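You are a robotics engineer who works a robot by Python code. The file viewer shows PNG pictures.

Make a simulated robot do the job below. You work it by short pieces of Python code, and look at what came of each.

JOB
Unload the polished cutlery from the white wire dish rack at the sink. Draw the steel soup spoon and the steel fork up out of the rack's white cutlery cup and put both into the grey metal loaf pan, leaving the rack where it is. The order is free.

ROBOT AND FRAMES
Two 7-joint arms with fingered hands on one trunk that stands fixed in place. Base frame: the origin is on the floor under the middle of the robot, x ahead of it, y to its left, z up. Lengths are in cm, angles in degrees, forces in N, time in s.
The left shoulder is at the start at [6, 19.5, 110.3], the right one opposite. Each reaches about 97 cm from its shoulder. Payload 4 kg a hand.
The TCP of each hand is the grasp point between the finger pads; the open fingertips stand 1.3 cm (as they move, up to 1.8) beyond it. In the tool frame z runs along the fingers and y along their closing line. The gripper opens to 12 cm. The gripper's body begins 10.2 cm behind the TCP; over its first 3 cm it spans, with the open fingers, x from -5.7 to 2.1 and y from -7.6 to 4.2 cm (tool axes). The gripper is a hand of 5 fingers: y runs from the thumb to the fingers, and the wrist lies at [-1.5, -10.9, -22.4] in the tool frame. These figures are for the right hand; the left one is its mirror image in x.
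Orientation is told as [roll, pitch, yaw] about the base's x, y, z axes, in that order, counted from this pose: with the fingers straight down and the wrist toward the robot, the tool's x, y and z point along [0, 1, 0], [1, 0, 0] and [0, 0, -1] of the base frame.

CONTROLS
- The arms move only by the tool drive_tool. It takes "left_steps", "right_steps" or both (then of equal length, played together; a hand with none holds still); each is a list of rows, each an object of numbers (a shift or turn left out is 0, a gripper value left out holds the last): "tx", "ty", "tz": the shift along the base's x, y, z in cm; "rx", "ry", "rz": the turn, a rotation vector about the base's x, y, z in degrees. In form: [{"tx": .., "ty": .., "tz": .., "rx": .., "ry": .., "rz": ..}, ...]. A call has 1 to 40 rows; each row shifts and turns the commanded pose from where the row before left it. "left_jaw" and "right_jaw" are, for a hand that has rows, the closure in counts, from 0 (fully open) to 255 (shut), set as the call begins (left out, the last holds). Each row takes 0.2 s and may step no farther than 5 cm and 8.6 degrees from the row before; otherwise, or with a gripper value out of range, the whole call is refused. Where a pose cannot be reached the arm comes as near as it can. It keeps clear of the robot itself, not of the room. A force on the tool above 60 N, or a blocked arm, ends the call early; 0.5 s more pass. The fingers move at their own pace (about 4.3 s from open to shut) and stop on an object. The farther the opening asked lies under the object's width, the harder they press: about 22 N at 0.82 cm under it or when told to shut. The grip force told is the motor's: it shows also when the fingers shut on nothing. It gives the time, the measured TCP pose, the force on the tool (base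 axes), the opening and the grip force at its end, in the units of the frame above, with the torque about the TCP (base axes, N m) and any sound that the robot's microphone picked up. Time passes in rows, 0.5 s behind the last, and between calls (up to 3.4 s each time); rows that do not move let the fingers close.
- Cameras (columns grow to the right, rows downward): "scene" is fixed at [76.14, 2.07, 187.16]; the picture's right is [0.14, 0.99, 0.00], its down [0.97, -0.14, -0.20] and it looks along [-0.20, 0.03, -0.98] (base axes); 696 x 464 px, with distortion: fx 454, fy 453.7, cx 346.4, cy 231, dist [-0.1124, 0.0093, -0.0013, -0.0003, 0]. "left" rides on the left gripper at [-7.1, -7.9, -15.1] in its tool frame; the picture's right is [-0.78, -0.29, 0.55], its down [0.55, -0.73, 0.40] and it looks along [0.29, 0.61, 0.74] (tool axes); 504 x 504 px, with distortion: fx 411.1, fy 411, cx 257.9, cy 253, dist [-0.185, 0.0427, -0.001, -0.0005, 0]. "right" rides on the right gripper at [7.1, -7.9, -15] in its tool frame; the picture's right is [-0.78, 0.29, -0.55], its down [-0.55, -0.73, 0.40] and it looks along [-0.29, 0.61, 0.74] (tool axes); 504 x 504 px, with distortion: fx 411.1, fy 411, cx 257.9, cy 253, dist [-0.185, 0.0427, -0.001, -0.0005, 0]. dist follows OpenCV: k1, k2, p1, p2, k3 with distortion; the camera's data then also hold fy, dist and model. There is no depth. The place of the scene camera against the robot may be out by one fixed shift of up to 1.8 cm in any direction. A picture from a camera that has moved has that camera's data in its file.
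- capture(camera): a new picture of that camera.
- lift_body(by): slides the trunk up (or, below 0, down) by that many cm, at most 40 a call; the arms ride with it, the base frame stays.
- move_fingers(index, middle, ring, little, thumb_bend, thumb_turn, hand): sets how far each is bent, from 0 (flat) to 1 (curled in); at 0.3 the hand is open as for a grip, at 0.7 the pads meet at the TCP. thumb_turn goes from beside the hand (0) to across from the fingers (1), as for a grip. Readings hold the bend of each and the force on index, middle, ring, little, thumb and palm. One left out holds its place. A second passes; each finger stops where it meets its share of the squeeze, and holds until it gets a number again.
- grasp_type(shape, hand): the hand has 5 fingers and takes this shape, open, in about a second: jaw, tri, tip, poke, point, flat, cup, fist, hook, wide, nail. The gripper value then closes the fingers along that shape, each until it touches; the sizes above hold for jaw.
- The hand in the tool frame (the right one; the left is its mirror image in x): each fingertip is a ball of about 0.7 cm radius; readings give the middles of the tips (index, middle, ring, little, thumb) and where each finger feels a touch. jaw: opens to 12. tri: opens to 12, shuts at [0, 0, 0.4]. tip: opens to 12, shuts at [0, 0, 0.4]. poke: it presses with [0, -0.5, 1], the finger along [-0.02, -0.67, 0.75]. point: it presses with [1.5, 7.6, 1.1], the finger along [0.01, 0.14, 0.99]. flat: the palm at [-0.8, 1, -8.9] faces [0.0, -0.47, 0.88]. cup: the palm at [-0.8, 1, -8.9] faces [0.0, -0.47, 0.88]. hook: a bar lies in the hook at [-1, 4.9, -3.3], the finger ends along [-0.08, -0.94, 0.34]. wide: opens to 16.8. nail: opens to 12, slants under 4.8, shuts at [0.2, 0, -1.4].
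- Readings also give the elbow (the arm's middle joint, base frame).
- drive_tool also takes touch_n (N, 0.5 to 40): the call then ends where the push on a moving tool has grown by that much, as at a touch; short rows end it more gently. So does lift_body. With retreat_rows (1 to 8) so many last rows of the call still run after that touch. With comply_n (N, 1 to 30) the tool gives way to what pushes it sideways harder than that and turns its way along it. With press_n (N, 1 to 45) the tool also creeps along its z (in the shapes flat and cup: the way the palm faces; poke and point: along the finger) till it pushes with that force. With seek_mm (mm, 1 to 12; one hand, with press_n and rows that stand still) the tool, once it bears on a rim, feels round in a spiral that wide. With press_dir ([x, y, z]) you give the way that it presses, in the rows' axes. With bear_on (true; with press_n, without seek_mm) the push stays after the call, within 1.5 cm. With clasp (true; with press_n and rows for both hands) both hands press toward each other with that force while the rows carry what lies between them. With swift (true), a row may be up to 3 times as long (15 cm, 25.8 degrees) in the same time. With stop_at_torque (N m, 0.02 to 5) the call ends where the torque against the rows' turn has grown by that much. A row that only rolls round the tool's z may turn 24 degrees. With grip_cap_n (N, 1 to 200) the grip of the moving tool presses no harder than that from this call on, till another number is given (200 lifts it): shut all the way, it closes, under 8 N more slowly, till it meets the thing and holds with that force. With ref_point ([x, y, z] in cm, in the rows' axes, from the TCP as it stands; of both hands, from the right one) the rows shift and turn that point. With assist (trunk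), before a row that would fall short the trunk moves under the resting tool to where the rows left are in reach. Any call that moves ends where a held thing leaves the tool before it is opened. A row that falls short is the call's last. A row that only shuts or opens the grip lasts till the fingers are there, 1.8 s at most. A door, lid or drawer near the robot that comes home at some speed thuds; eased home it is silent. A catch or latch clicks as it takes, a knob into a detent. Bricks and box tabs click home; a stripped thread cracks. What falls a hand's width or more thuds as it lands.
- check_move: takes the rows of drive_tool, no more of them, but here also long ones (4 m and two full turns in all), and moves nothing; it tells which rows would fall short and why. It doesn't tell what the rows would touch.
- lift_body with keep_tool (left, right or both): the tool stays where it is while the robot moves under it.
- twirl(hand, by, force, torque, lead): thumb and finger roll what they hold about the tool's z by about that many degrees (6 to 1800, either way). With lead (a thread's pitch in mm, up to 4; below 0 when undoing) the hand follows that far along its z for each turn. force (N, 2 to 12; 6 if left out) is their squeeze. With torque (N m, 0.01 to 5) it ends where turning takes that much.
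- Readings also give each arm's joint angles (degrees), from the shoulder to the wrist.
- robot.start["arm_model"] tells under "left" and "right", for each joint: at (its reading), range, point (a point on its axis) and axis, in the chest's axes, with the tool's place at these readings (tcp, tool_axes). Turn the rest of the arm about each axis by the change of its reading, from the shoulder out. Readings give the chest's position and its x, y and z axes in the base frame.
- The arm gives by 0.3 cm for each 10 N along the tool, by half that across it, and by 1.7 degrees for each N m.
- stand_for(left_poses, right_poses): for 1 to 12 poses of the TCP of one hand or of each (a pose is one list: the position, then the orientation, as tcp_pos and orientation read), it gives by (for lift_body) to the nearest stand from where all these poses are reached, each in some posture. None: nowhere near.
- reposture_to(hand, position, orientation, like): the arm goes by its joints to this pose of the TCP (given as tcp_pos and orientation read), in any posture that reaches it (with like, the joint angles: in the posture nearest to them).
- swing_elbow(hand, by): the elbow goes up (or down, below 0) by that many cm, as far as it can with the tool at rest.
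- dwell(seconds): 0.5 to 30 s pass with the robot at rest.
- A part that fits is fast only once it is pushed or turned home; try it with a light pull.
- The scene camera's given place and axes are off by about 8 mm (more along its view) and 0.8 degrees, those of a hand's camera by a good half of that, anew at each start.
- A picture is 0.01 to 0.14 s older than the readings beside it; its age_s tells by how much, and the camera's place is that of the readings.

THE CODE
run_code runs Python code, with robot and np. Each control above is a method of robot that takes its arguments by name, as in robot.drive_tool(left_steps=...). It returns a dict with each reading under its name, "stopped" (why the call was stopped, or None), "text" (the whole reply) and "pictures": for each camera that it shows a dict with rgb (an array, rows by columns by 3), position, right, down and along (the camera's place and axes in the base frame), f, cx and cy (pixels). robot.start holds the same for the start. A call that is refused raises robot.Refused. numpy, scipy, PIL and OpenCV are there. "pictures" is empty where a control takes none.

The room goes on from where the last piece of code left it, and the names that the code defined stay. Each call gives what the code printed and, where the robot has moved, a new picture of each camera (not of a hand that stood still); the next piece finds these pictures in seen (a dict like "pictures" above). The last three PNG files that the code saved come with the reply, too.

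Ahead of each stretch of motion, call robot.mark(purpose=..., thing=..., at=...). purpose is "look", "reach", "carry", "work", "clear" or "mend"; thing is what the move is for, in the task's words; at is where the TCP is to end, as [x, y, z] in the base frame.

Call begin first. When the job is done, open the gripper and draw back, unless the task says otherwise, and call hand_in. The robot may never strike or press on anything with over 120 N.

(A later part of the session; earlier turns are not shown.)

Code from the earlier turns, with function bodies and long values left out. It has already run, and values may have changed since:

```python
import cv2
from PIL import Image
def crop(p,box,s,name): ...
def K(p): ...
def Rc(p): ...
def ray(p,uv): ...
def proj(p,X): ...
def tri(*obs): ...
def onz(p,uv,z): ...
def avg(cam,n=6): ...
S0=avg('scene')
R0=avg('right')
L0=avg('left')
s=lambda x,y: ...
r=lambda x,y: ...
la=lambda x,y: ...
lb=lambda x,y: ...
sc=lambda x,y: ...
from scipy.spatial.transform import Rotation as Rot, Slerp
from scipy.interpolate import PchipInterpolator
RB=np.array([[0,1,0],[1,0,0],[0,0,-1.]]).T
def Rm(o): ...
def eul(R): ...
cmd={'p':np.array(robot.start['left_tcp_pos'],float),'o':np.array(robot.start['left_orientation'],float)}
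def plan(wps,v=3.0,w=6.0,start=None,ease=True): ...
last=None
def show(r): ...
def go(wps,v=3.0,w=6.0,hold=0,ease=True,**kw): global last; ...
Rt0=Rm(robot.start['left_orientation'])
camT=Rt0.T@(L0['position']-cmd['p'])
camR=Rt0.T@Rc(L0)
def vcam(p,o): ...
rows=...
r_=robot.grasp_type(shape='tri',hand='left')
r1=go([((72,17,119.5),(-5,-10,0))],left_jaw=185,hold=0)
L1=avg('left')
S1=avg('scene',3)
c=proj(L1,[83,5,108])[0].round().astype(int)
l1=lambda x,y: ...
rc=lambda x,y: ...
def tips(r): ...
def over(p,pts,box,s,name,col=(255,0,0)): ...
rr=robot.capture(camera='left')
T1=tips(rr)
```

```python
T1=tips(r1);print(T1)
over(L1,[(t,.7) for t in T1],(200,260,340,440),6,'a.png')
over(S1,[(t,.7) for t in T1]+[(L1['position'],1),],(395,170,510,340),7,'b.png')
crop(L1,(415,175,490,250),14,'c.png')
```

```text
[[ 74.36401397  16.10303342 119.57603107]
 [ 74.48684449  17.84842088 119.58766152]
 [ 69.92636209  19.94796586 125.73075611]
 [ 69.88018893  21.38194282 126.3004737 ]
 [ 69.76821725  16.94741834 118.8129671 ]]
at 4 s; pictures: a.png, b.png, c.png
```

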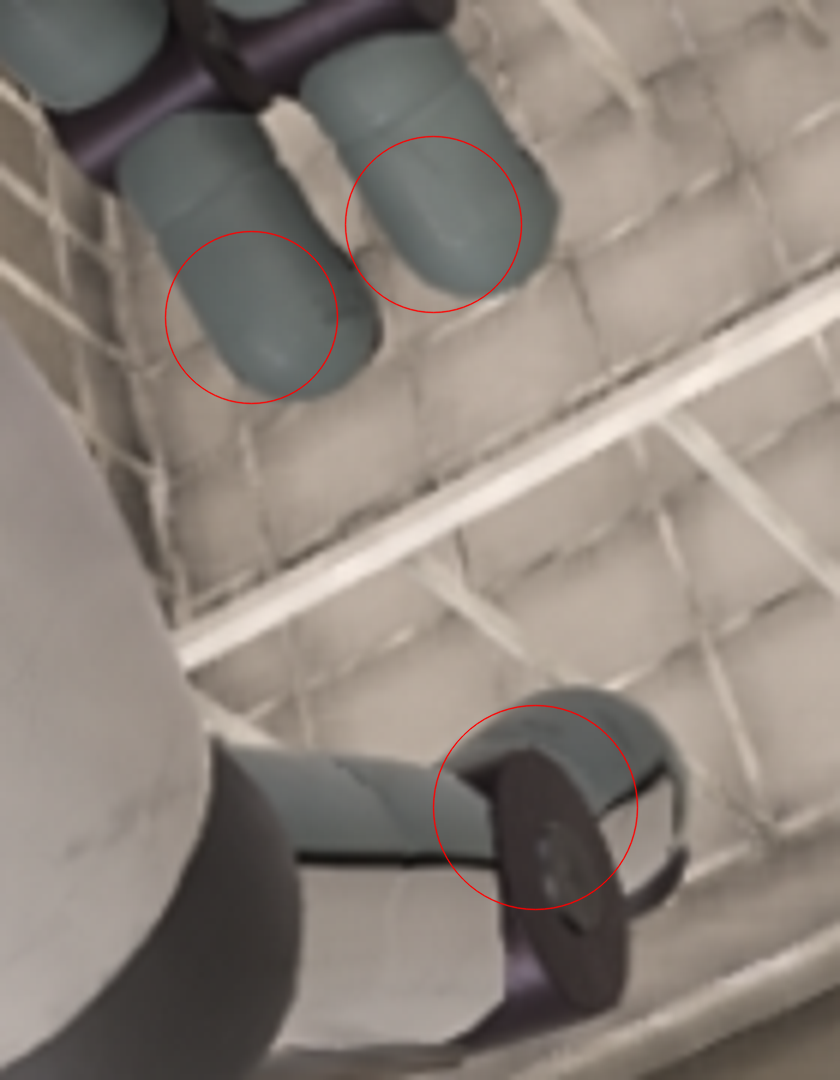

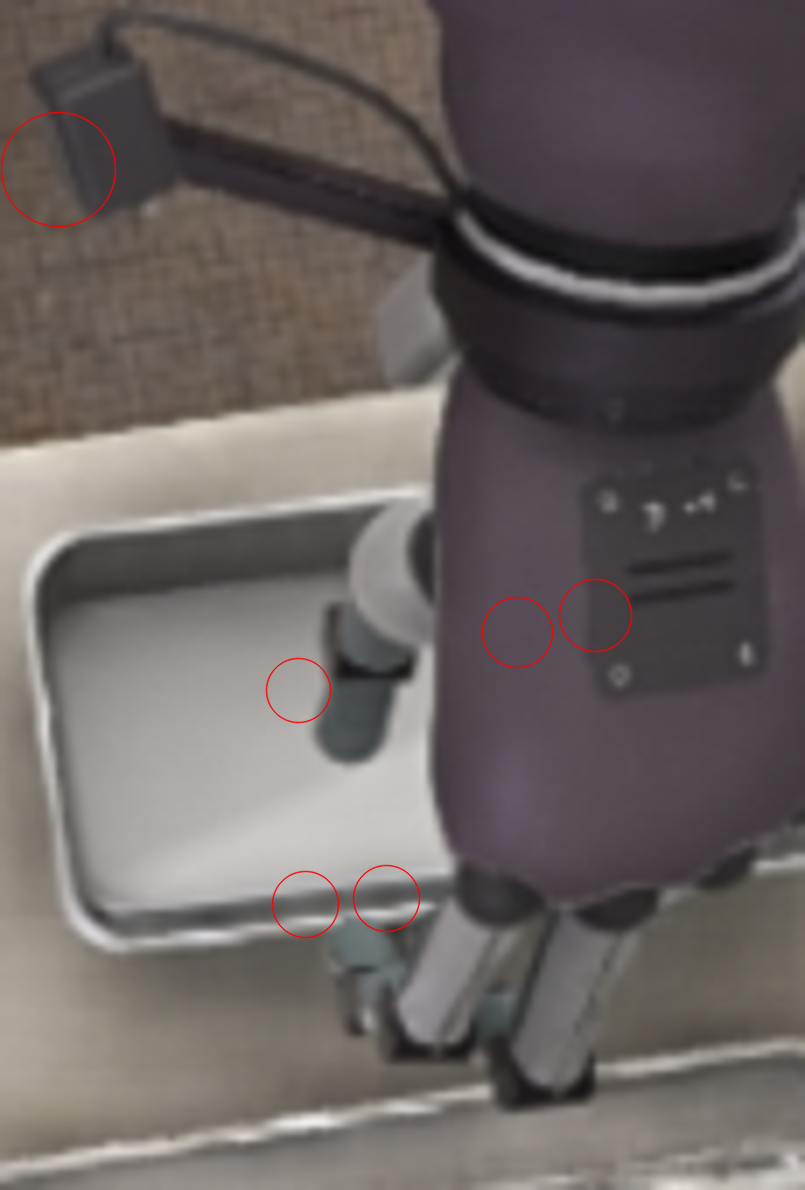

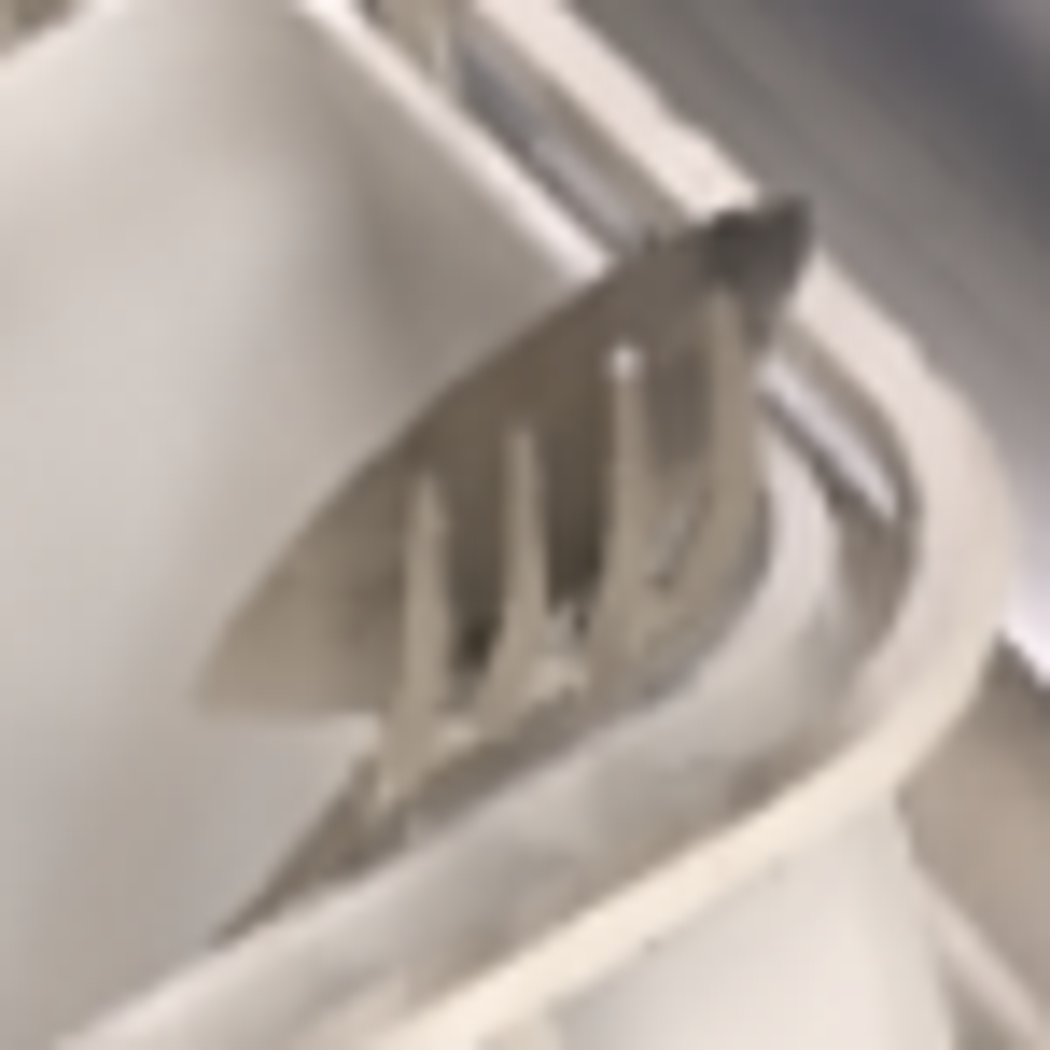

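```python
st=robot.start
TR0=np.array(st['right_tcp_pos'])+np.array(st['right_fingertips'])@Rm(st['right_orientation']).T
TL0=tips(st)
over(R0,[(t,.7) for t in TR0],(250,190,350,280),8,'a.png')
over(L0,[(t,.7) for t in TL0],(175,200,275,290),8,'b.png')
crop(L1,(215,390,504,504),4,'c.png')
```

```text
at 4 s; pictures: a.png, b.png, c.png
```

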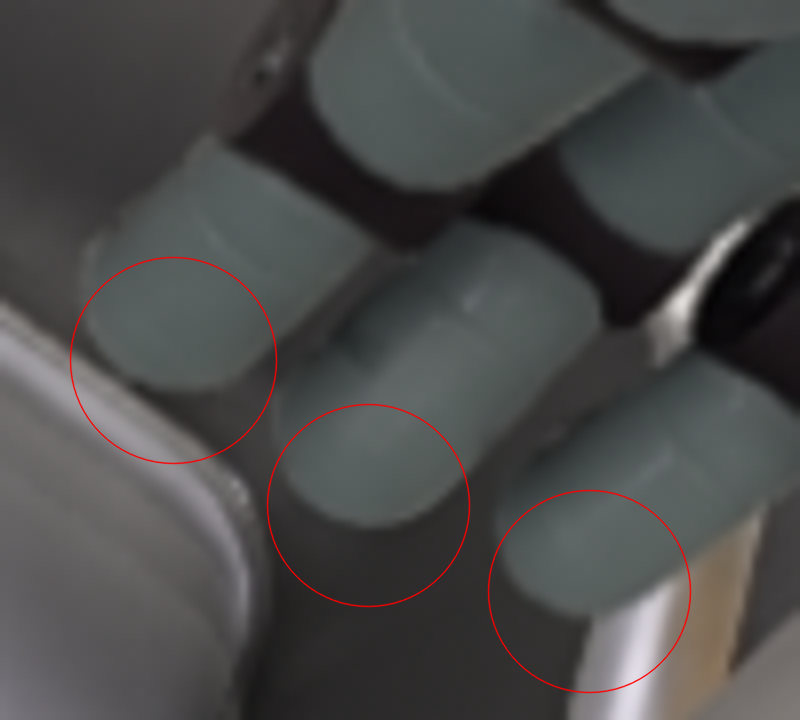

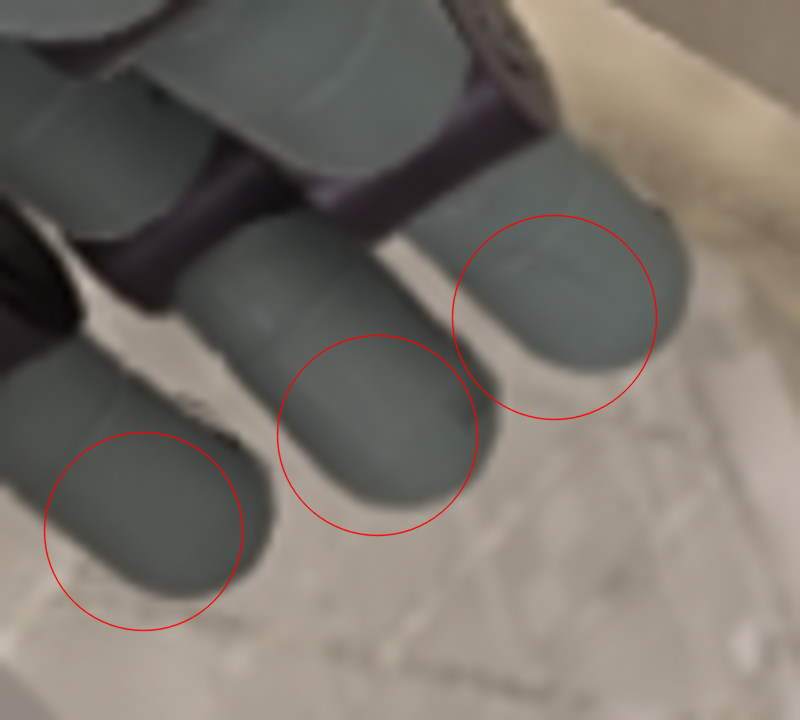

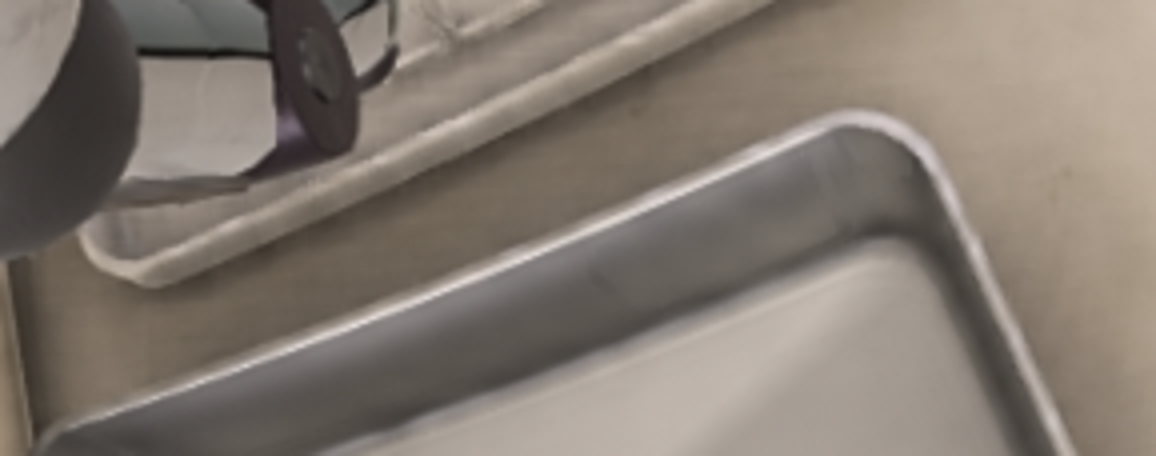

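```python
from scipy.optimize import least_squares
def px(x0,y0,s): return lambda x,y:(x0+x/s-.5,y0+y/s-.5)
l1p=px(215,390,4); l1c=px(415,175,14)
views={'S0':('s',S0),'S1':('s',S1),'R0':('r',R0),'L0':('l',L0),'L1':('l',L1)}
known=[('L1',px(200,260,6)(475,212),T1[0]),('L1',px(200,260,6)(298,315),T1[1]),('L1',px(200,260,6)(585,790),T1[4]),
('S1',px(395,170,7)(350,730),T1[4]),('S1',px(395,170,7)(362,948),T1[0]),
('R0',px(250,190,8)(180,292),TR0[0]),('R0',px(250,190,8)(375,430),TR0[1]),('R0',px(250,190,8)(592,520),TR0[2]),
('L0',px(175,200,8)(592,275),TL0[0]),('L0',px(175,200,8)(402,412),TL0[1]),('L0',px(175,200,8)(178,503),TL0[2])]
ties={
'cupNL':[('S0',s(635,325)),('R0',r(248,235)),('L0',lb(482,170)),('L1',l1(270,748))],
'cupFL':[('S0',s(685,725)),('R0',r(512,75)),('L0',lb(230,22)),('L1',l1(36,440))],
'cupFR':[('S0',s(325,775)),('R0',r(852,320)),('L1',l1(450,177))],
'cupNR':[('S0',s(258,375)),('R0',r(610,497)),('L1',l1(722,455))],
't1':[('R0',rc(271,162)),('L1',l1c(427,470))],
't2':[('R0',rc(337,197)),('L1',l1c(520,422))],
't3':[('R0',rc(402,255)),('L1',l1c(624,348))],
'panFL':[('L0',la(148,550)),('S0',sc(918,497))],
'panNL':[('L0',la(305,885)),('S0',sc(858,120))],
'panFLb':[('L0',la(272,625)),('S0',sc(803,483))],
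'panFR':[('L1',l1p(880,120)),('S0',sc(160,587))],
'panFRb':[('L1',l1p(895,238)),('S0',sc(170,560))],
'trayNL':[('L0',la(150,460)),('S0',sc(893,703)),('L1',l1p(128,270))],
'trayNR':[('S0',s(108,170)),('R0',(62,160))],
'soap':[('L1',(411,40)),('R0',(245,23))],
'drain':[('S0',(243,386)),('R0',(187.5,274))],
'knob':[('S0',(275.3,344.5)),('R0',(126,278))],
'sinkc':[('S0',(319.5,276)),('R0',(11,268))],
}
def corr(p,e):
    q=dict(p); R=Rc(p); q['position']=p['position']+R@e[:3]
    q['right'],q['down'],q['along']=(R@Rot.from_rotvec(e[3:],degrees=True).as_matrix()).T; return q
def BA():
    global E,X
    names=list(ties); X0=[tri(*[(views[v][1],uv) for v,uv in ties[n]])[0] for n in names]
    def f(x):
        e={'s':x[:6],'r':x[6:12],'l':x[12:18]}; V={k:corr(p,e[c]) for k,(c,p) in views.items()}
        res=[e['s']/[1.2,1.2,1.5,.6,.6,.6],e['r']/[.3,.3,.4,.35,.35,.35],e['l']/[.3,.3,.4,.35,.35,.35]]
        for v,uv,Y in known: res.append((proj(V[v],Y)[0]-uv)/1.2)
        for i,n in enumerate(names):
            for v,uv in ties[n]: res.append((proj(V[v],x[18+3*i:21+3*i])[0]-uv)/1.2)
        return np.concatenate(res)
    o=least_squares(f,np.r_[np.zeros(18),np.ravel(X0)],loss='soft_l1'); x=o.x
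    E={'s':x[:6],'r':x[6:12],'l':x[12:18]}; X={n:x[18+3*i:21+3*i] for i,n in enumerate(names)}
    print({k:v.round(2) for k,v in E.items()},'rms',np.sqrt(np.mean(o.fun**2)).round(2),'max',np.abs(o.fun).max().round(2))
    for n in names: print(n,X[n].round(2))
BA()
cL=lambda p:corr(p,E['l']); cS=lambda p:corr(p,E['s']); cR=lambda p:corr(p,E['r'])
over(cS(S0),[(X[k],0) for k in ['t1','t2','t3','cupNR','cupNL']],(350,345,405,400),18,'a.png')
print('spoon top',tri((cS(S0),s(340,360)),(cR(R0),r(610,285)),(cL(L1),l1c(670,240))))
print('spoon left',tri((cS(S0),s(470,425)),(cL(L1),l1c(195,700))))
print('spoon right',tri((cS(S0),s(243,415)),(cL(L1),l1c(808,200)),(cR(R0),rc(715,600))))
```

```text
{'s': array([-0.32, -0.83,  1.39, -0.15, -0.44,  0.05]), 'r': array([ 0.05,  0.35, -0.14, -0.39, -0.26, -0.15]), 'l': array([-0.34,  0.12,  0.16, -0.11,  0.11,  0.06])} rms 0.51 max 1.96
cupNL [ 82.63   8.94 106.69]
cupFL [ 89.11   8.97 106.53]
cupFR [ 89.21   2.66 106.47]
cupNR [ 82.69   2.7  106.76]
t1 [ 80.62   5.4  111.42]
t2 [ 80.62   4.88 111.42]
t3 [ 80.65   4.26 111.39]
panFL [73.59 35.06 97.56]
panNL [62.84 35.36 98.16]
panFLb [72.54 33.82 91.79]
panFR [72.82 13.58 97.85]
panFRb [71.95 14.83 92.01]
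trayNL [79.32 34.5  92.76]
trayNR [79.35  0.31 93.18]
soap [110.5   -7.77 107.66]
drain [ 86.   -25.27  75.79]
knob [ 77.32 -15.96  78.63]
sinkc [64.32 -3.03 90.88]
spoon top (array([ 82.07,   3.55, 110.33]), [0.37, 0.16, 0.22])
spoon left (array([ 83.8 ,   6.06, 107.02]), [0.04, 0.04])
spoon right (array([ 82.95,   2.11, 108.63]), [0.14, 0.23, 0.2])
at 4 s; pictures: a.png
```

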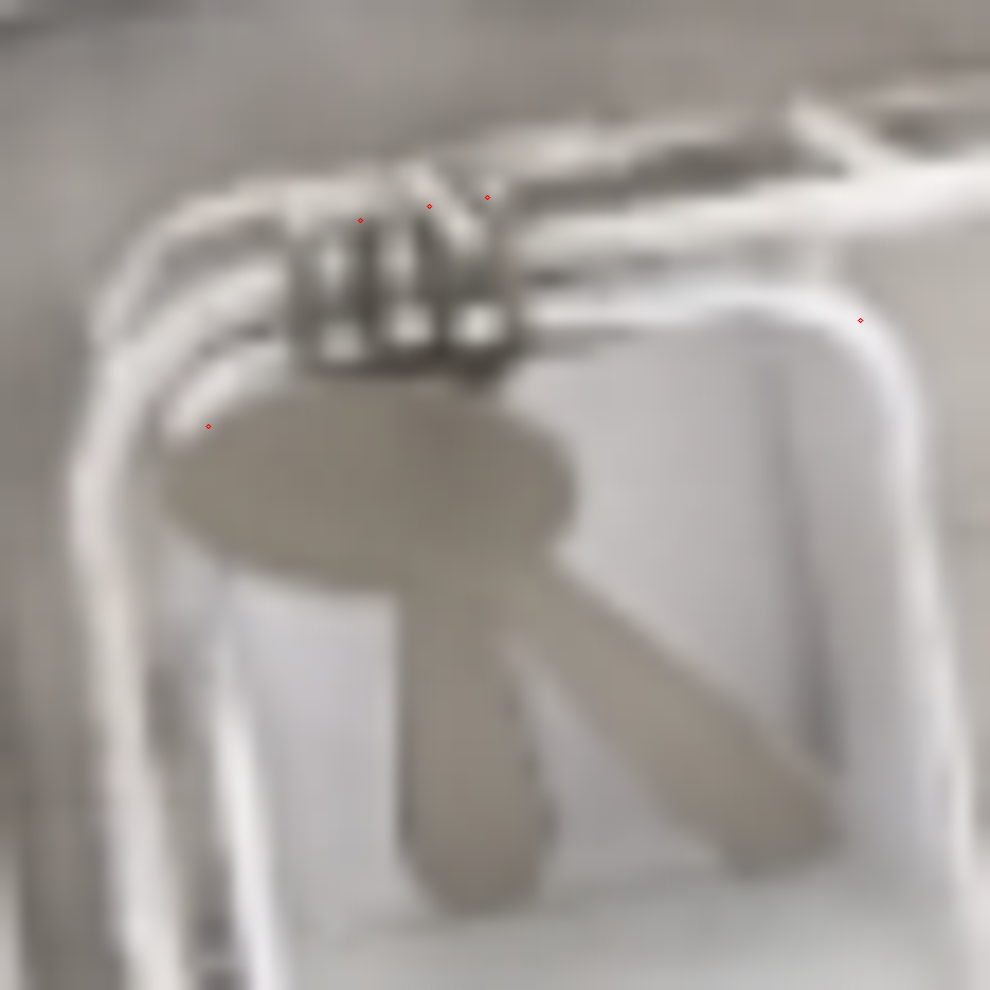

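```python
s18=px(350,345,18)
outl=[(cS(S0),[s18(*a) for a in [(160,490),(190,440),(260,398),(360,383),(470,397),(550,440),(578,495),(555,548),(380,595),(280,582),(200,545)]]),
(cR(R0),[rc(*a) for a in [(330,335),(370,300),(430,292),(520,315),(600,375),(670,460),(715,560),(718,620)]]),
(cL(L1),[l1c(*a) for a in [(195,700),(250,590),(330,495),(420,410),(520,330),(620,262),(720,215),(800,200)]])]
th=np.linspace(0,2*np.pi,1441)
def ell(x):
    R=Rot.from_euler('xyz',x[3:6],degrees=True).as_matrix()
    return x[:3]+np.outer(np.cos(th)*x[6],R[:,2])+np.outer(np.sin(th)*x[7],R[:,1]),R
def fe(x):
    C,R=ell(x);res=[]
    for p,uvs in outl:
        U=proj(p,C)
        for uv in uvs: res.append(np.min(np.linalg.norm(U-uv,axis=1)))
    return np.array(res)
o=least_squares(fe,[83.3,4,108,18,-25,0,2.6,2.0]);C,Rs=ell(o.x)
print(o.x.round(2),np.abs(o.fun).max(),'axis',Rs[:,2].round(2),'normal',Rs[:,0].round(2)); print(C[::120].round(2))
# tine 1 curve
def ony(p,uv,y):
    o_,d=ray(p,uv); return (o_+d*(y-o_[1])/d[1]).round(2)
pa=[rc(*a) for a in [(271,162),(240,320),(252,450),(300,550)]]
pb=np.array([l1c(*a) for a in [(427,470),(425,690),(385,790),(370,830)]])
from scipy.interpolate import interp1d
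pbs=interp1d(range(4),pb,axis=0)(np.linspace(0,3,60))
for a in pa:
    b=min([tri((cR(R0),a),(cL(L1),u)) for u in pbs],key=lambda t:t[1][0]); print(b, ony(cR(R0),a,5.55))
print('ends',onz(cS(S0),s18(478,912),95),onz(cS(S0),s18(800,865),95))
```

```text
[ 83.44   4.1  107.72  19.1  -26.62  -0.93   2.92   1.83] 0.3722842064302277 axis [-0.43 -0.32  0.84] normal [ 0.89 -0.01  0.45]
[[ 82.19   3.17 110.18]
 [ 82.23   4.16 110.12]
 [ 82.6    5.14 109.42]
 [ 83.19   5.84 108.26]
 [ 83.85   6.07 106.95]
 [ 84.4    5.78 105.86]
 [ 84.68   5.04 105.26]
 [ 84.64   4.04 105.32]
 [ 84.27   3.07 106.03]
 [ 83.68   2.37 107.18]
 [ 83.02   2.13 108.49]
 [ 82.47   2.43 109.59]
 [ 82.19   3.17 110.18]]
(array([ 80.62,   5.42, 111.38]), [0.0, 0.0]) [ 80.88   5.55 111.16]
(array([ 81.12,   5.56, 109.55]), [0.01, 0.01]) [ 81.09   5.55 109.57]
(array([ 82.08,   5.67, 107.66]), [0.0, 0.0]) [ 81.84   5.55 107.88]
(array([ 83.09,   5.54, 106.14]), [0.0, 0.0]) [ 83.11   5.55 106.12]
ends [89.33  4.93 95.  ] [89.36  8.43 95.  ]
at 4 s; pictures: none, as the robot has not moved
```

```python
robot.mark(purpose='reach',thing='steel fork',at=[80.8,4.7,110.6])
r2=go([((78.3,6.8,116.8),(-16,-16,0)),((79.95,4.7,113.8),(-20,-17,0))],v=2.5,left_jaw=222)
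L2=avg('left');S2=avg('scene',3);R2=avg('right',4)
T2=tips(r2);print(T2)
pts=[(T2[i],.7) for i in (0,1,4)]+[(X[k],0) for k in ['t1','t2','t3','cupNL','cupFL']]+[(c,0) for c in C[::60]]
over(cL(L2),pts,(230,280,380,430),7,'a.png')
over(cR(R2),pts,(30,0,130,90),10,'b.png')
```

```text
clock: 6.3
left_tcp_pos: [79.97, 4.74, 113.85]
left_orientation: [-20.1, -17.0, 0.4]
left_ft_force: [0.2, 0.5, -0.7]
left_moment: [-0.01, 0.02, 0.0]
left_width: 1.73
left_gripper_force: 0.1
left_shape: tri
left_bend: [0.65, 0.65, 0.95, 0.96, 0.64, 1.0]
left_finger forces: [0.0, 0.0, 0.1, 0.1, 0.1, 0.0]
left_fingertips: [[-0.88, 1.46, 0.38], [0.94, 1.59, 0.41], [2.36, -1.04, -6.59], [3.74, -1.1, -7.29], [-0.03, -1.69, 0.28]]
left_joint angles: [-16.0, 35.1, 0.4, 84.3, -49.8, 12.2, 54.9]
left_elbow: [28.39, 22.57, 137.71]
left joints allow a turn about the tool's z of: [80.0, -80.0]
trunk travel left (down, up): [-52.5, 6.5]
chest position: [0.16, -0.04, 110.26]
stopped None
[[ 81.38876689   3.79288807 114.22480597]
 [ 81.6923227    5.49389048 113.63774149]
 [ 77.37196632   9.20295103 118.68855238]
 [ 77.25032613  10.73865111 118.84612439]
 [ 78.42861479   4.60483835 113.11429424]]
at 6 s; pictures: scene, left, a.png, b.png
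```

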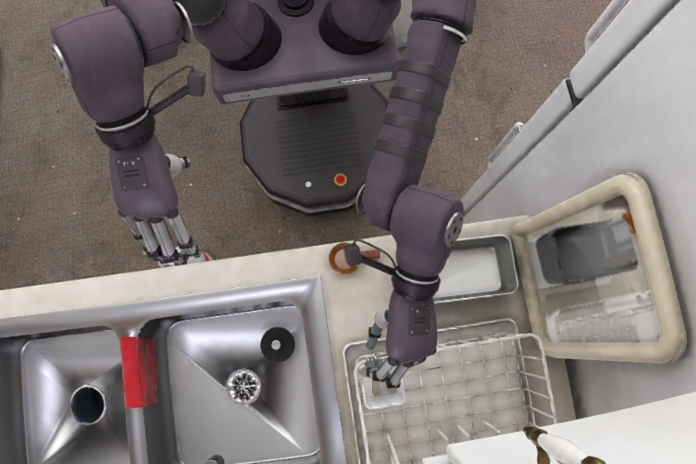

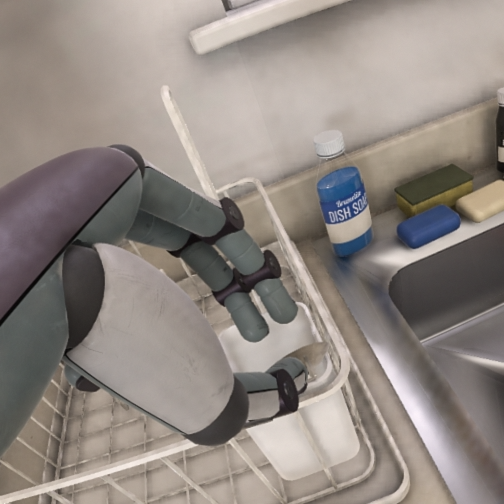

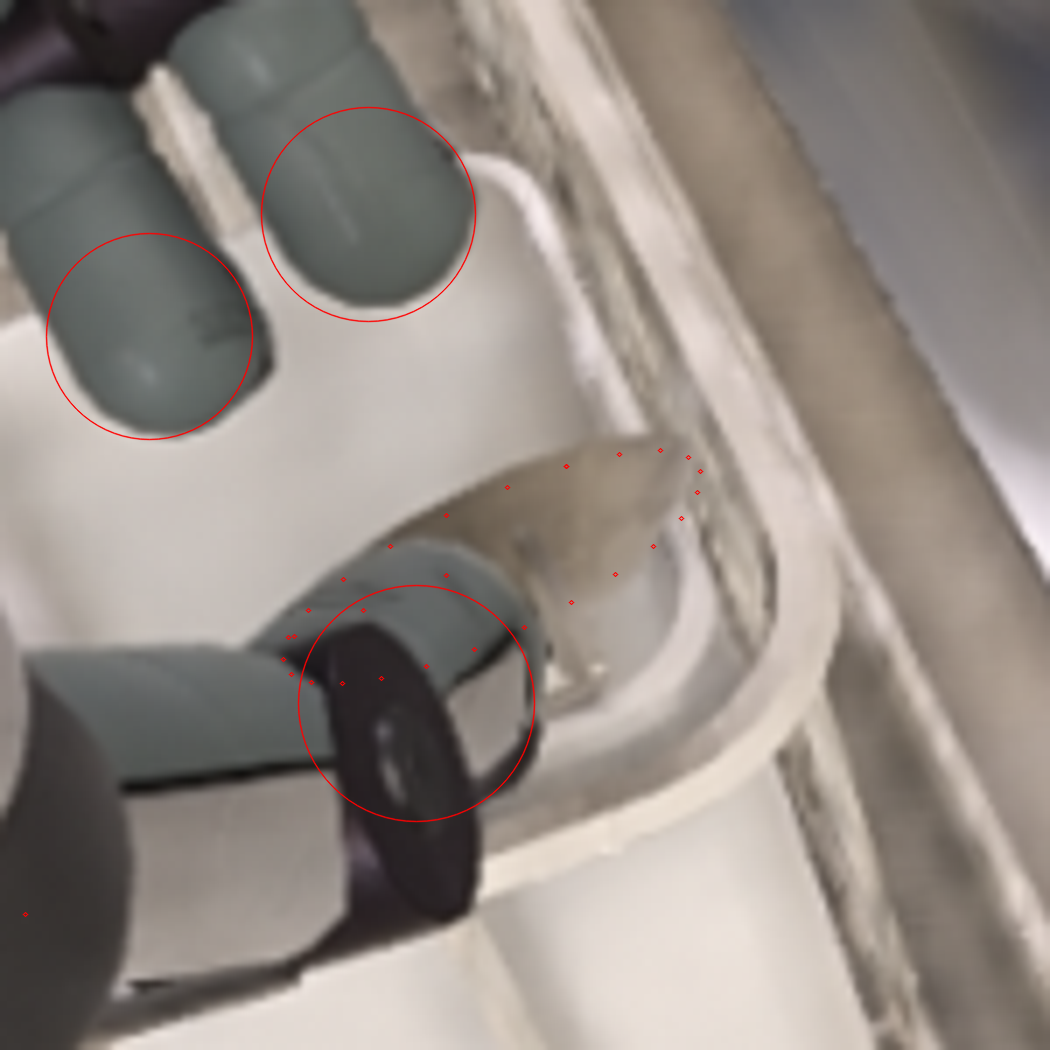

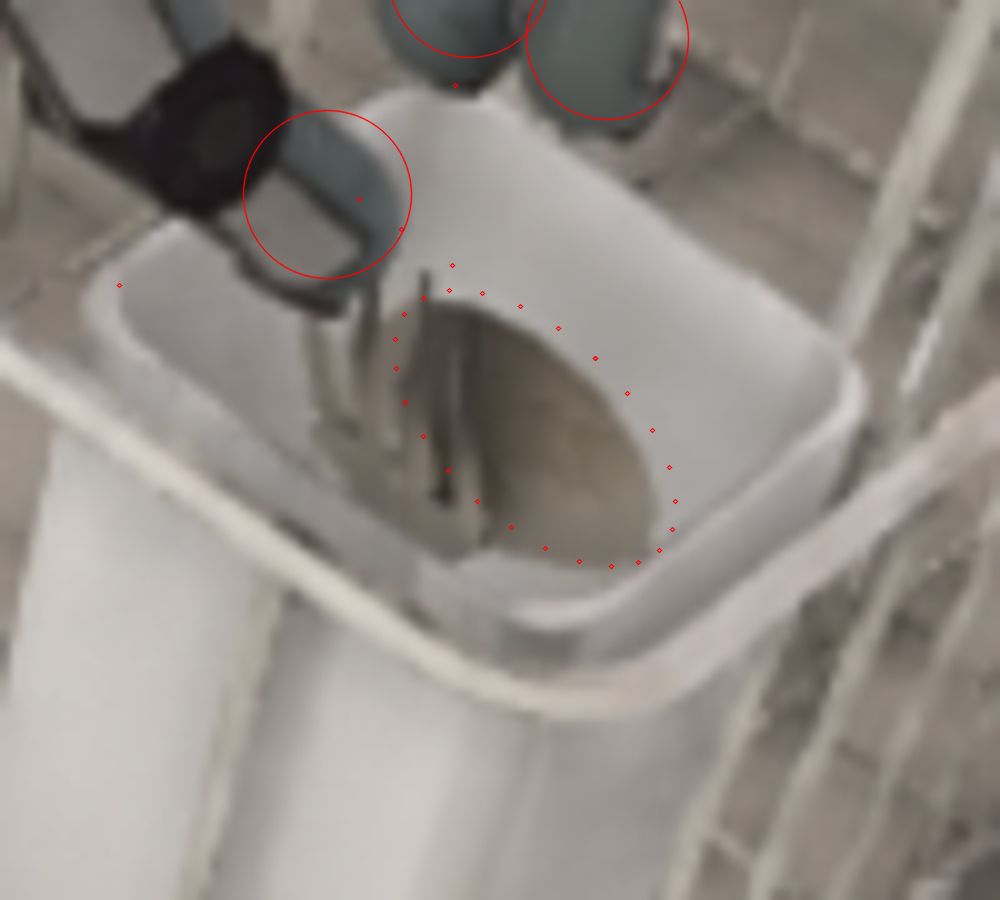

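```python
r3=go([((80.8,4.68,110.6),(-20,-17,0))],v=0.4,left_jaw=227,touch_n=2.0)
L3=avg('left',4);R3=avg('right',4);S3=avg('scene',3)
T3=tips(r3);print(T3)
pts=[(T3[i],.7) for i in (0,1,4)]+[(X[k],0) for k in ['t1','t2','t3','cupNL','cupFL']]
over(cL(L3),pts,(200,280,350,430),7,'a.png')
over(cR(R3),pts,(30,0,130,90),10,'b.png')
```

```text
clock: 9.6
left_tcp_pos: [80.68, 4.68, 110.76]
left_orientation: [-20.0, -16.9, 0.5]
left_ft_force: [1.7, -0.5, 1.3]
left_moment: [-0.02, -0.03, 0.0]
left_width: 1.32
left_gripper_force: 0.0
left_shape: tri
left_bend: [0.65, 0.65, 0.95, 0.96, 0.66, 1.0]
left_finger forces: [0.9, 1.1, 0.0, 0.1, 0.1, 0.0]
left_fingertips: [[-0.88, 1.41, 0.5], [0.77, 1.39, 0.54], [2.36, -1.04, -6.59], [3.74, -1.1, -7.29], [0.07, -1.52, 0.46]]
left_touch: [[-0.7, 0.91, 0.75], [0.74, 1.02, 1.16], -, -, -]
left_joint angles: [-18.0, 37.8, -4.7, 84.9, -50.1, 7.5, 56.8]
left_elbow: [29.81, 21.39, 136.56]
left joints allow a turn about the tool's z of: [80.0, -80.0]
trunk travel left (down, up): [-52.5, 6.5]
chest position: [0.17, -0.04, 110.26]
stopped in row 11 (left hand): the force on the tool changed by as much as was asked; the commanded pose now lies on the row's line, as far along as the tool got
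stopped stopped in row 11 (left hand): the force on the tool changed by as much as was asked; the commanded pose now lies on the row's line, as far along as the tool got
[[ 82.08685294   3.69429984 111.00831434]
 [ 82.22927943   5.23241332 110.42657416]
 [ 78.08044033   9.12907159 115.61050013]
 [ 77.95561853  10.6642307  115.77083113]
 [ 79.35911095   4.57691851 109.88163429]]
at 10 s; pictures: scene, left, a.png, b.png
```

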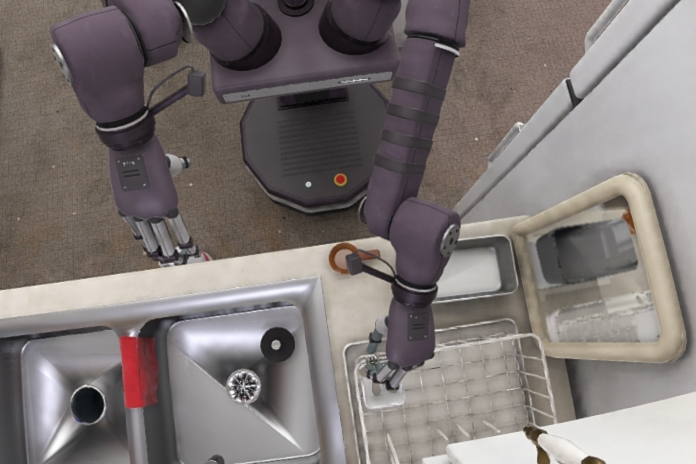

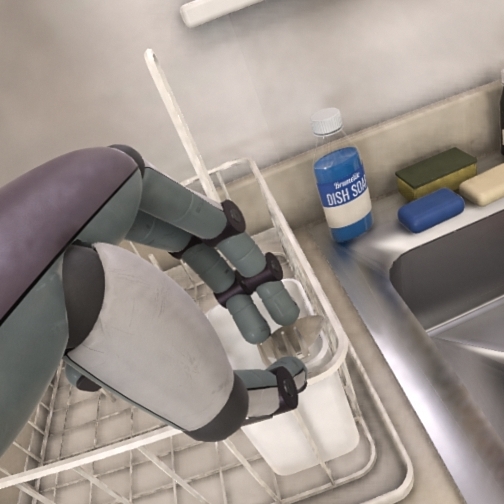

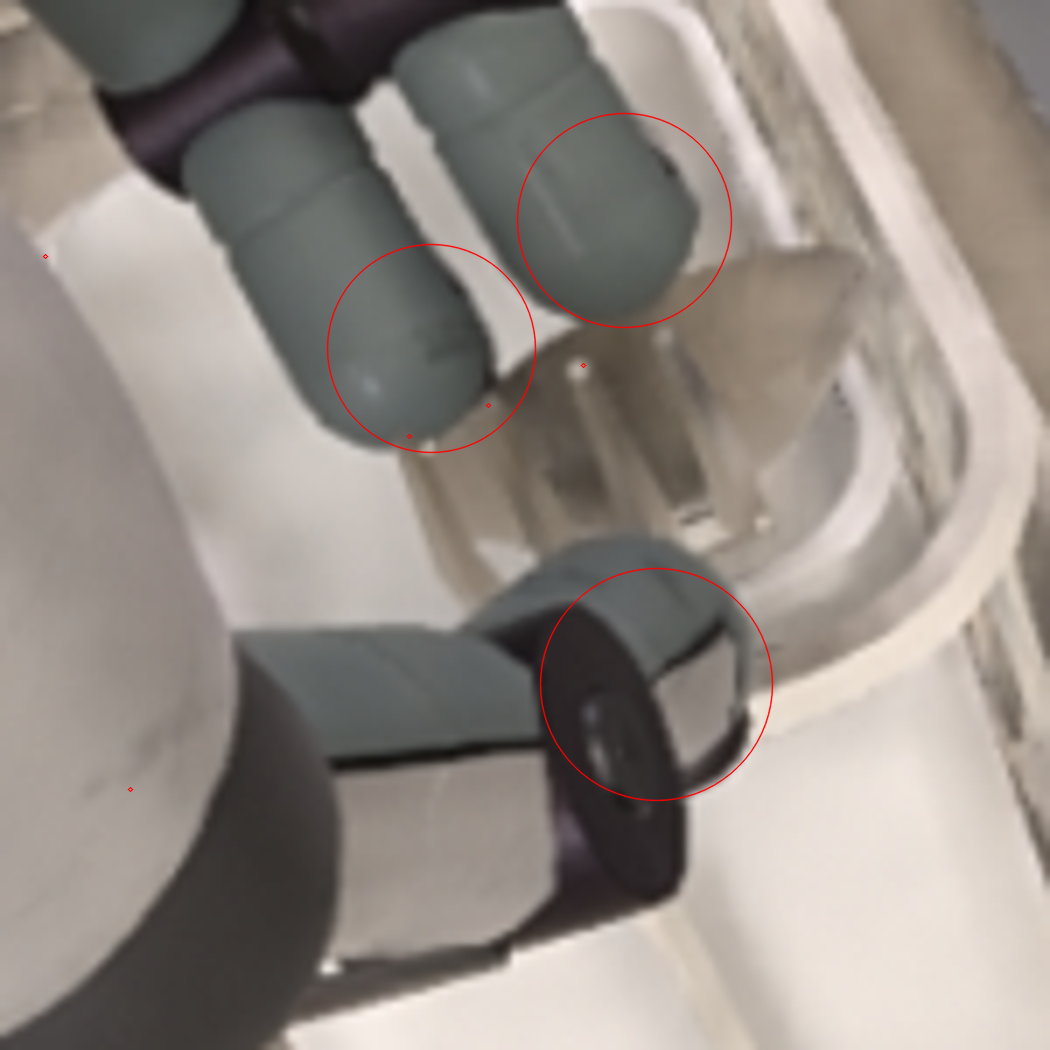

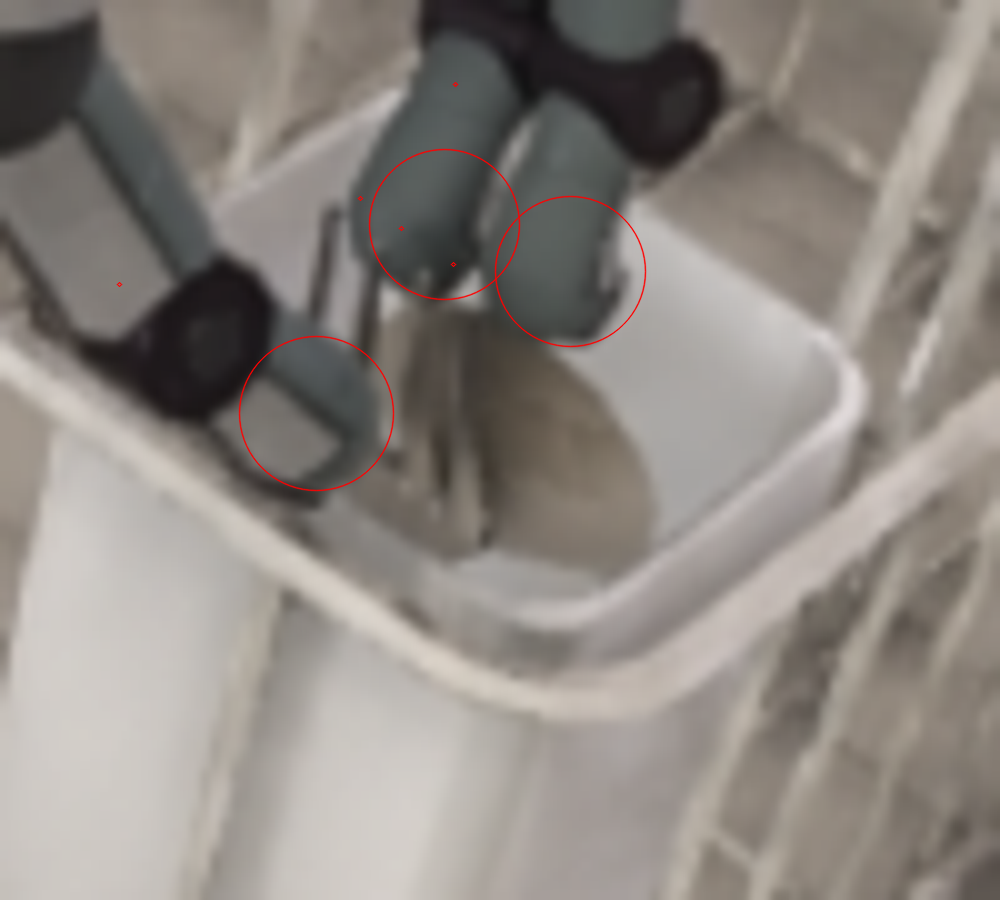

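```python
S3=avg('scene',8)
pts=[(T3[i],.7) for i in (0,1,4)]+[(X[k],0) for k in ['t1','t2','t3','cupNL','cupFL']]
over(cS(S3),pts,(350,325,405,385),17,'a.png')
pts=[(T2[i],.7) for i in (0,1,4)]+[(X[k],0) for k in ['t1','t2','t3','cupNL','cupFL']]
over(cS(S2),pts,(350,325,405,385),17,'b.png')
L3=avg('left',8)
crop(L3,(235,295,335,395),11,'c.png')
l3=px(200,280,7)
print(tri((cL(L3),l3(577,367)),(cL(L1),l1c(624,352)),(cR(R0),rc(402,255))))
print(tri((cL(L3),l3(577,367)),(cL(L1),l1c(624,352))))
print(tri((cL(L3),l3(664,333)),(cL(L1),l1c(720,290))))
```

```text
(array([ 80.66,   4.28, 111.37]), [0.03, 0.02, 0.02])
(array([ 80.57,   4.29, 111.49]), [0.0, 0.0])
(array([ 80.59,   3.73, 111.47]), [0.01, 0.01])
at 10 s; pictures: a.png, b.png, c.png
```

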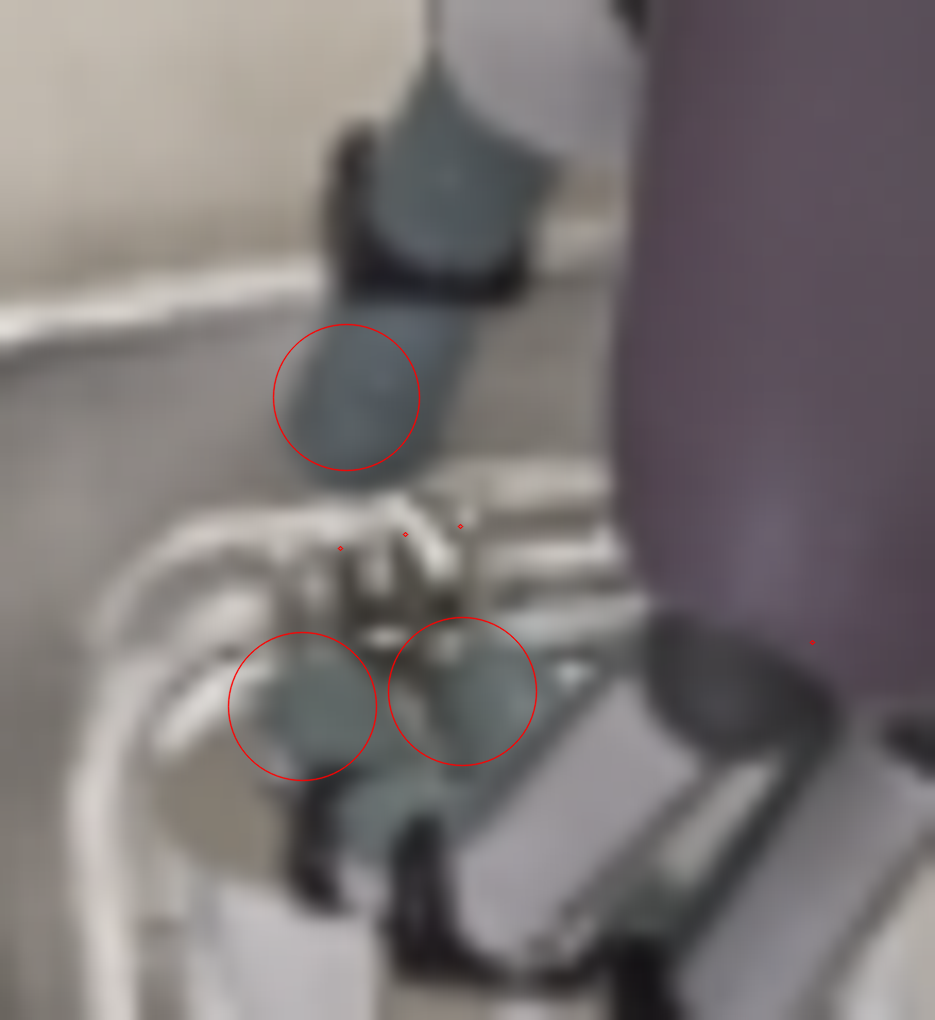

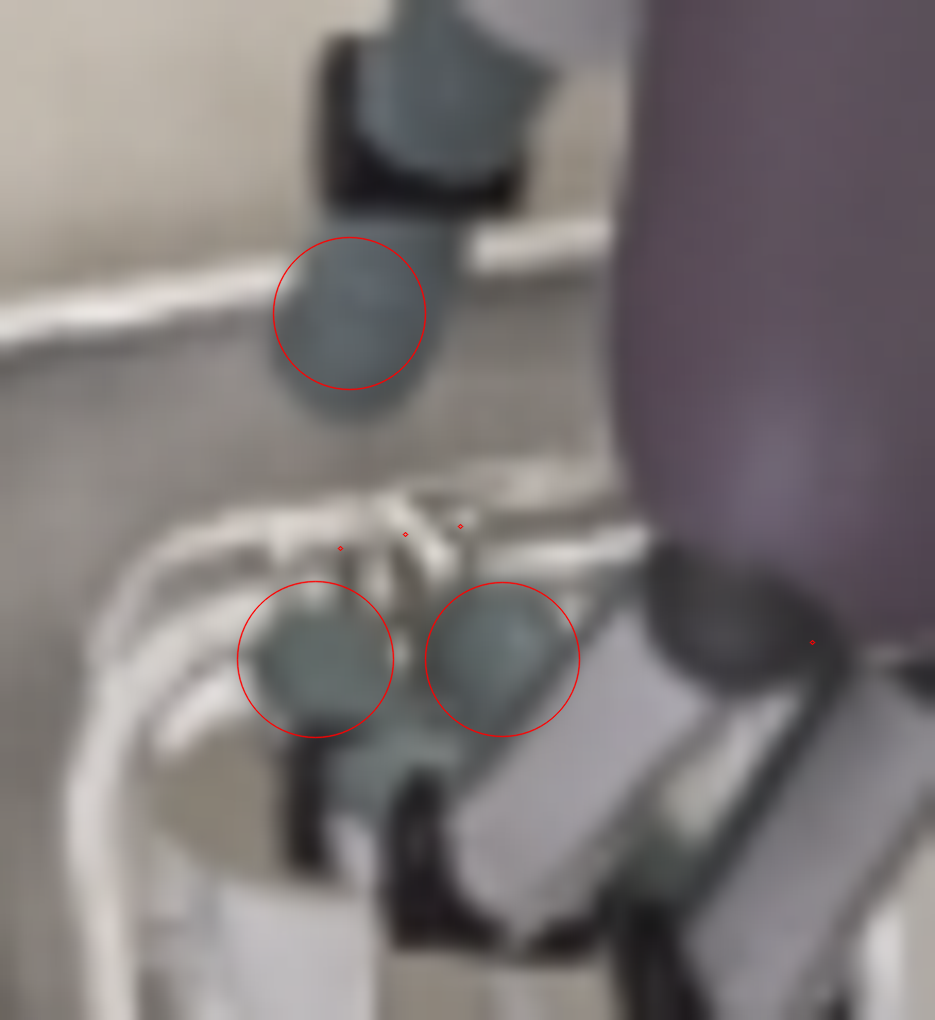

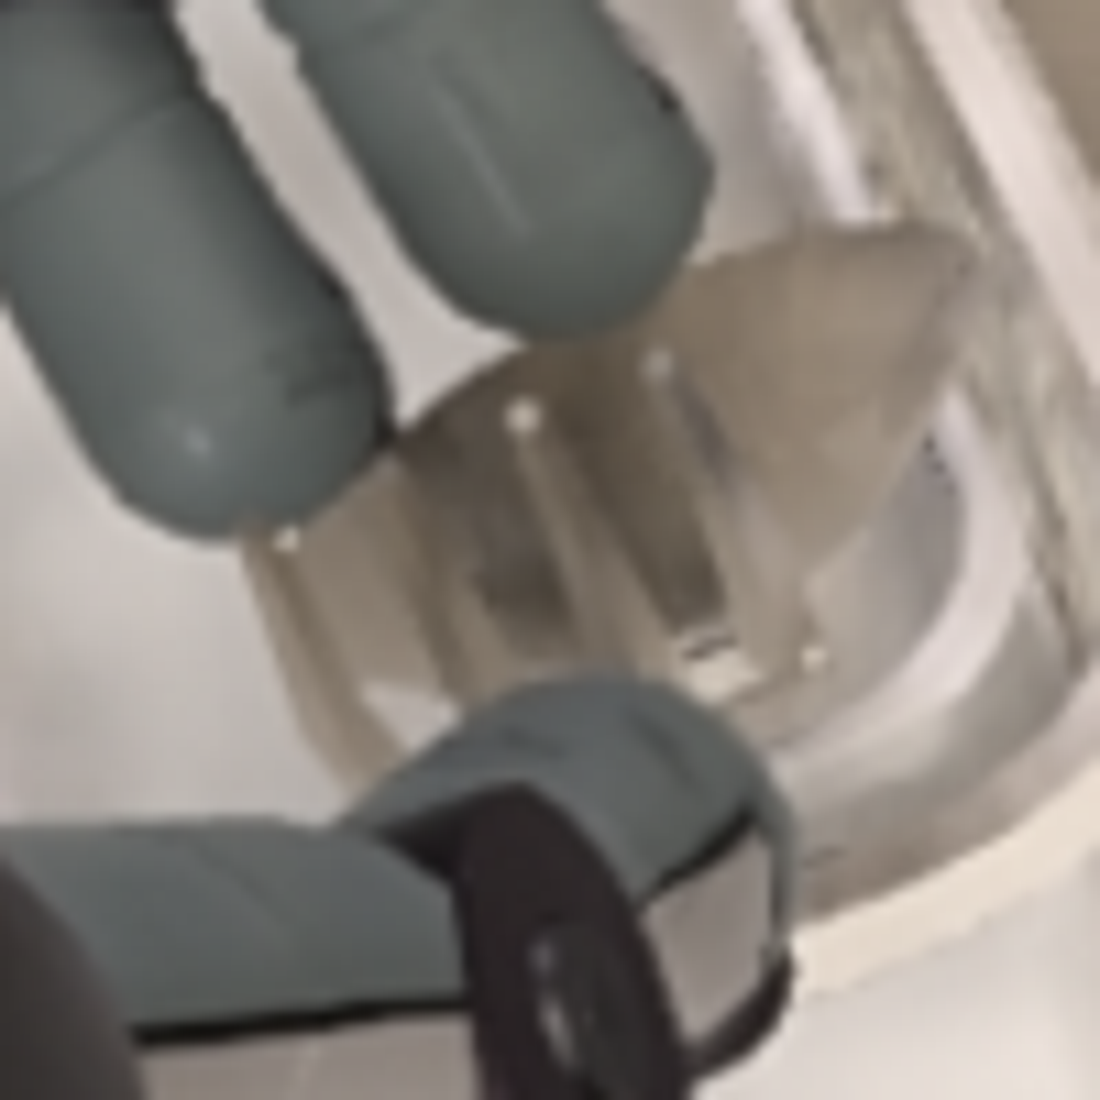

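```python
r4=robot.drive_tool(left_steps=[{'tx':0.0}]*3,left_jaw=255,grip_cap_n=12); show(r4)
def look(r,n=4,sbox=(350,325,405,385),rbox=(30,0,130,90)):
    L=avg('left',n);R=avg('right',n);S=avg('scene',n)
    crop(L,(215,280,375,440),6,'a.png');crop(R,rbox,900/(rbox[2]-rbox[0]),'b.png');crop(S,sbox,850/(sbox[2]-sbox[0]),'c.png')
    print(tips(r).round(2)); return L,R,S
L4,R4,S4=look(r4)
```

```text
clock: 15.1
left_tcp_pos: [80.73, 4.86, 110.9]
left_orientation: [-20.1, -17.2, 0.4]
left_ft_force: [0.2, -0.8, 2.3]
left_mean force: [0.46, -0.5, 2.24]
left_moment: [-0.03, -0.11, 0.02]
left_width: 0.99
left_gripper_force: 11.7
left_shape: tri
left_bend: [0.67, 0.66, 1.0, 1.0, 0.68, 1.0]
left_finger forces: [4.4, 6.2, 0.0, 0.0, 9.2, 0.0]
left_fingertips: [[-0.77, 1.3, 0.42], [0.91, 1.3, 0.53], [2.5, -0.61, -7.75], [3.78, -0.64, -8.45], [0.09, -1.04, 0.33]]
left_touch: [[-0.5, 0.91, 0.76], [0.66, 0.94, 1.17], -, -, [0.04, -0.34, 0.14]]
left_joint angles: [-18.2, 37.7, -5.1, 85.1, -50.1, 7.2, 56.9]
left_elbow: [29.45, 21.09, 136.72]
left joints allow a turn about the tool's z of: [80.0, -80.0]
trunk travel left (down, up): [-52.5, 6.5]
chest position: [0.14, -0.05, 110.27]
stopped None
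[[ 82.02   4.   111.16]
 [ 82.21   5.54 110.51]
 [ 78.21   9.85 116.85]
 [ 78.11  11.3  117.05]
 [ 79.84   4.82 110.27]]
at 16 s; pictures: scene, left, a.png, b.png, c.png
```

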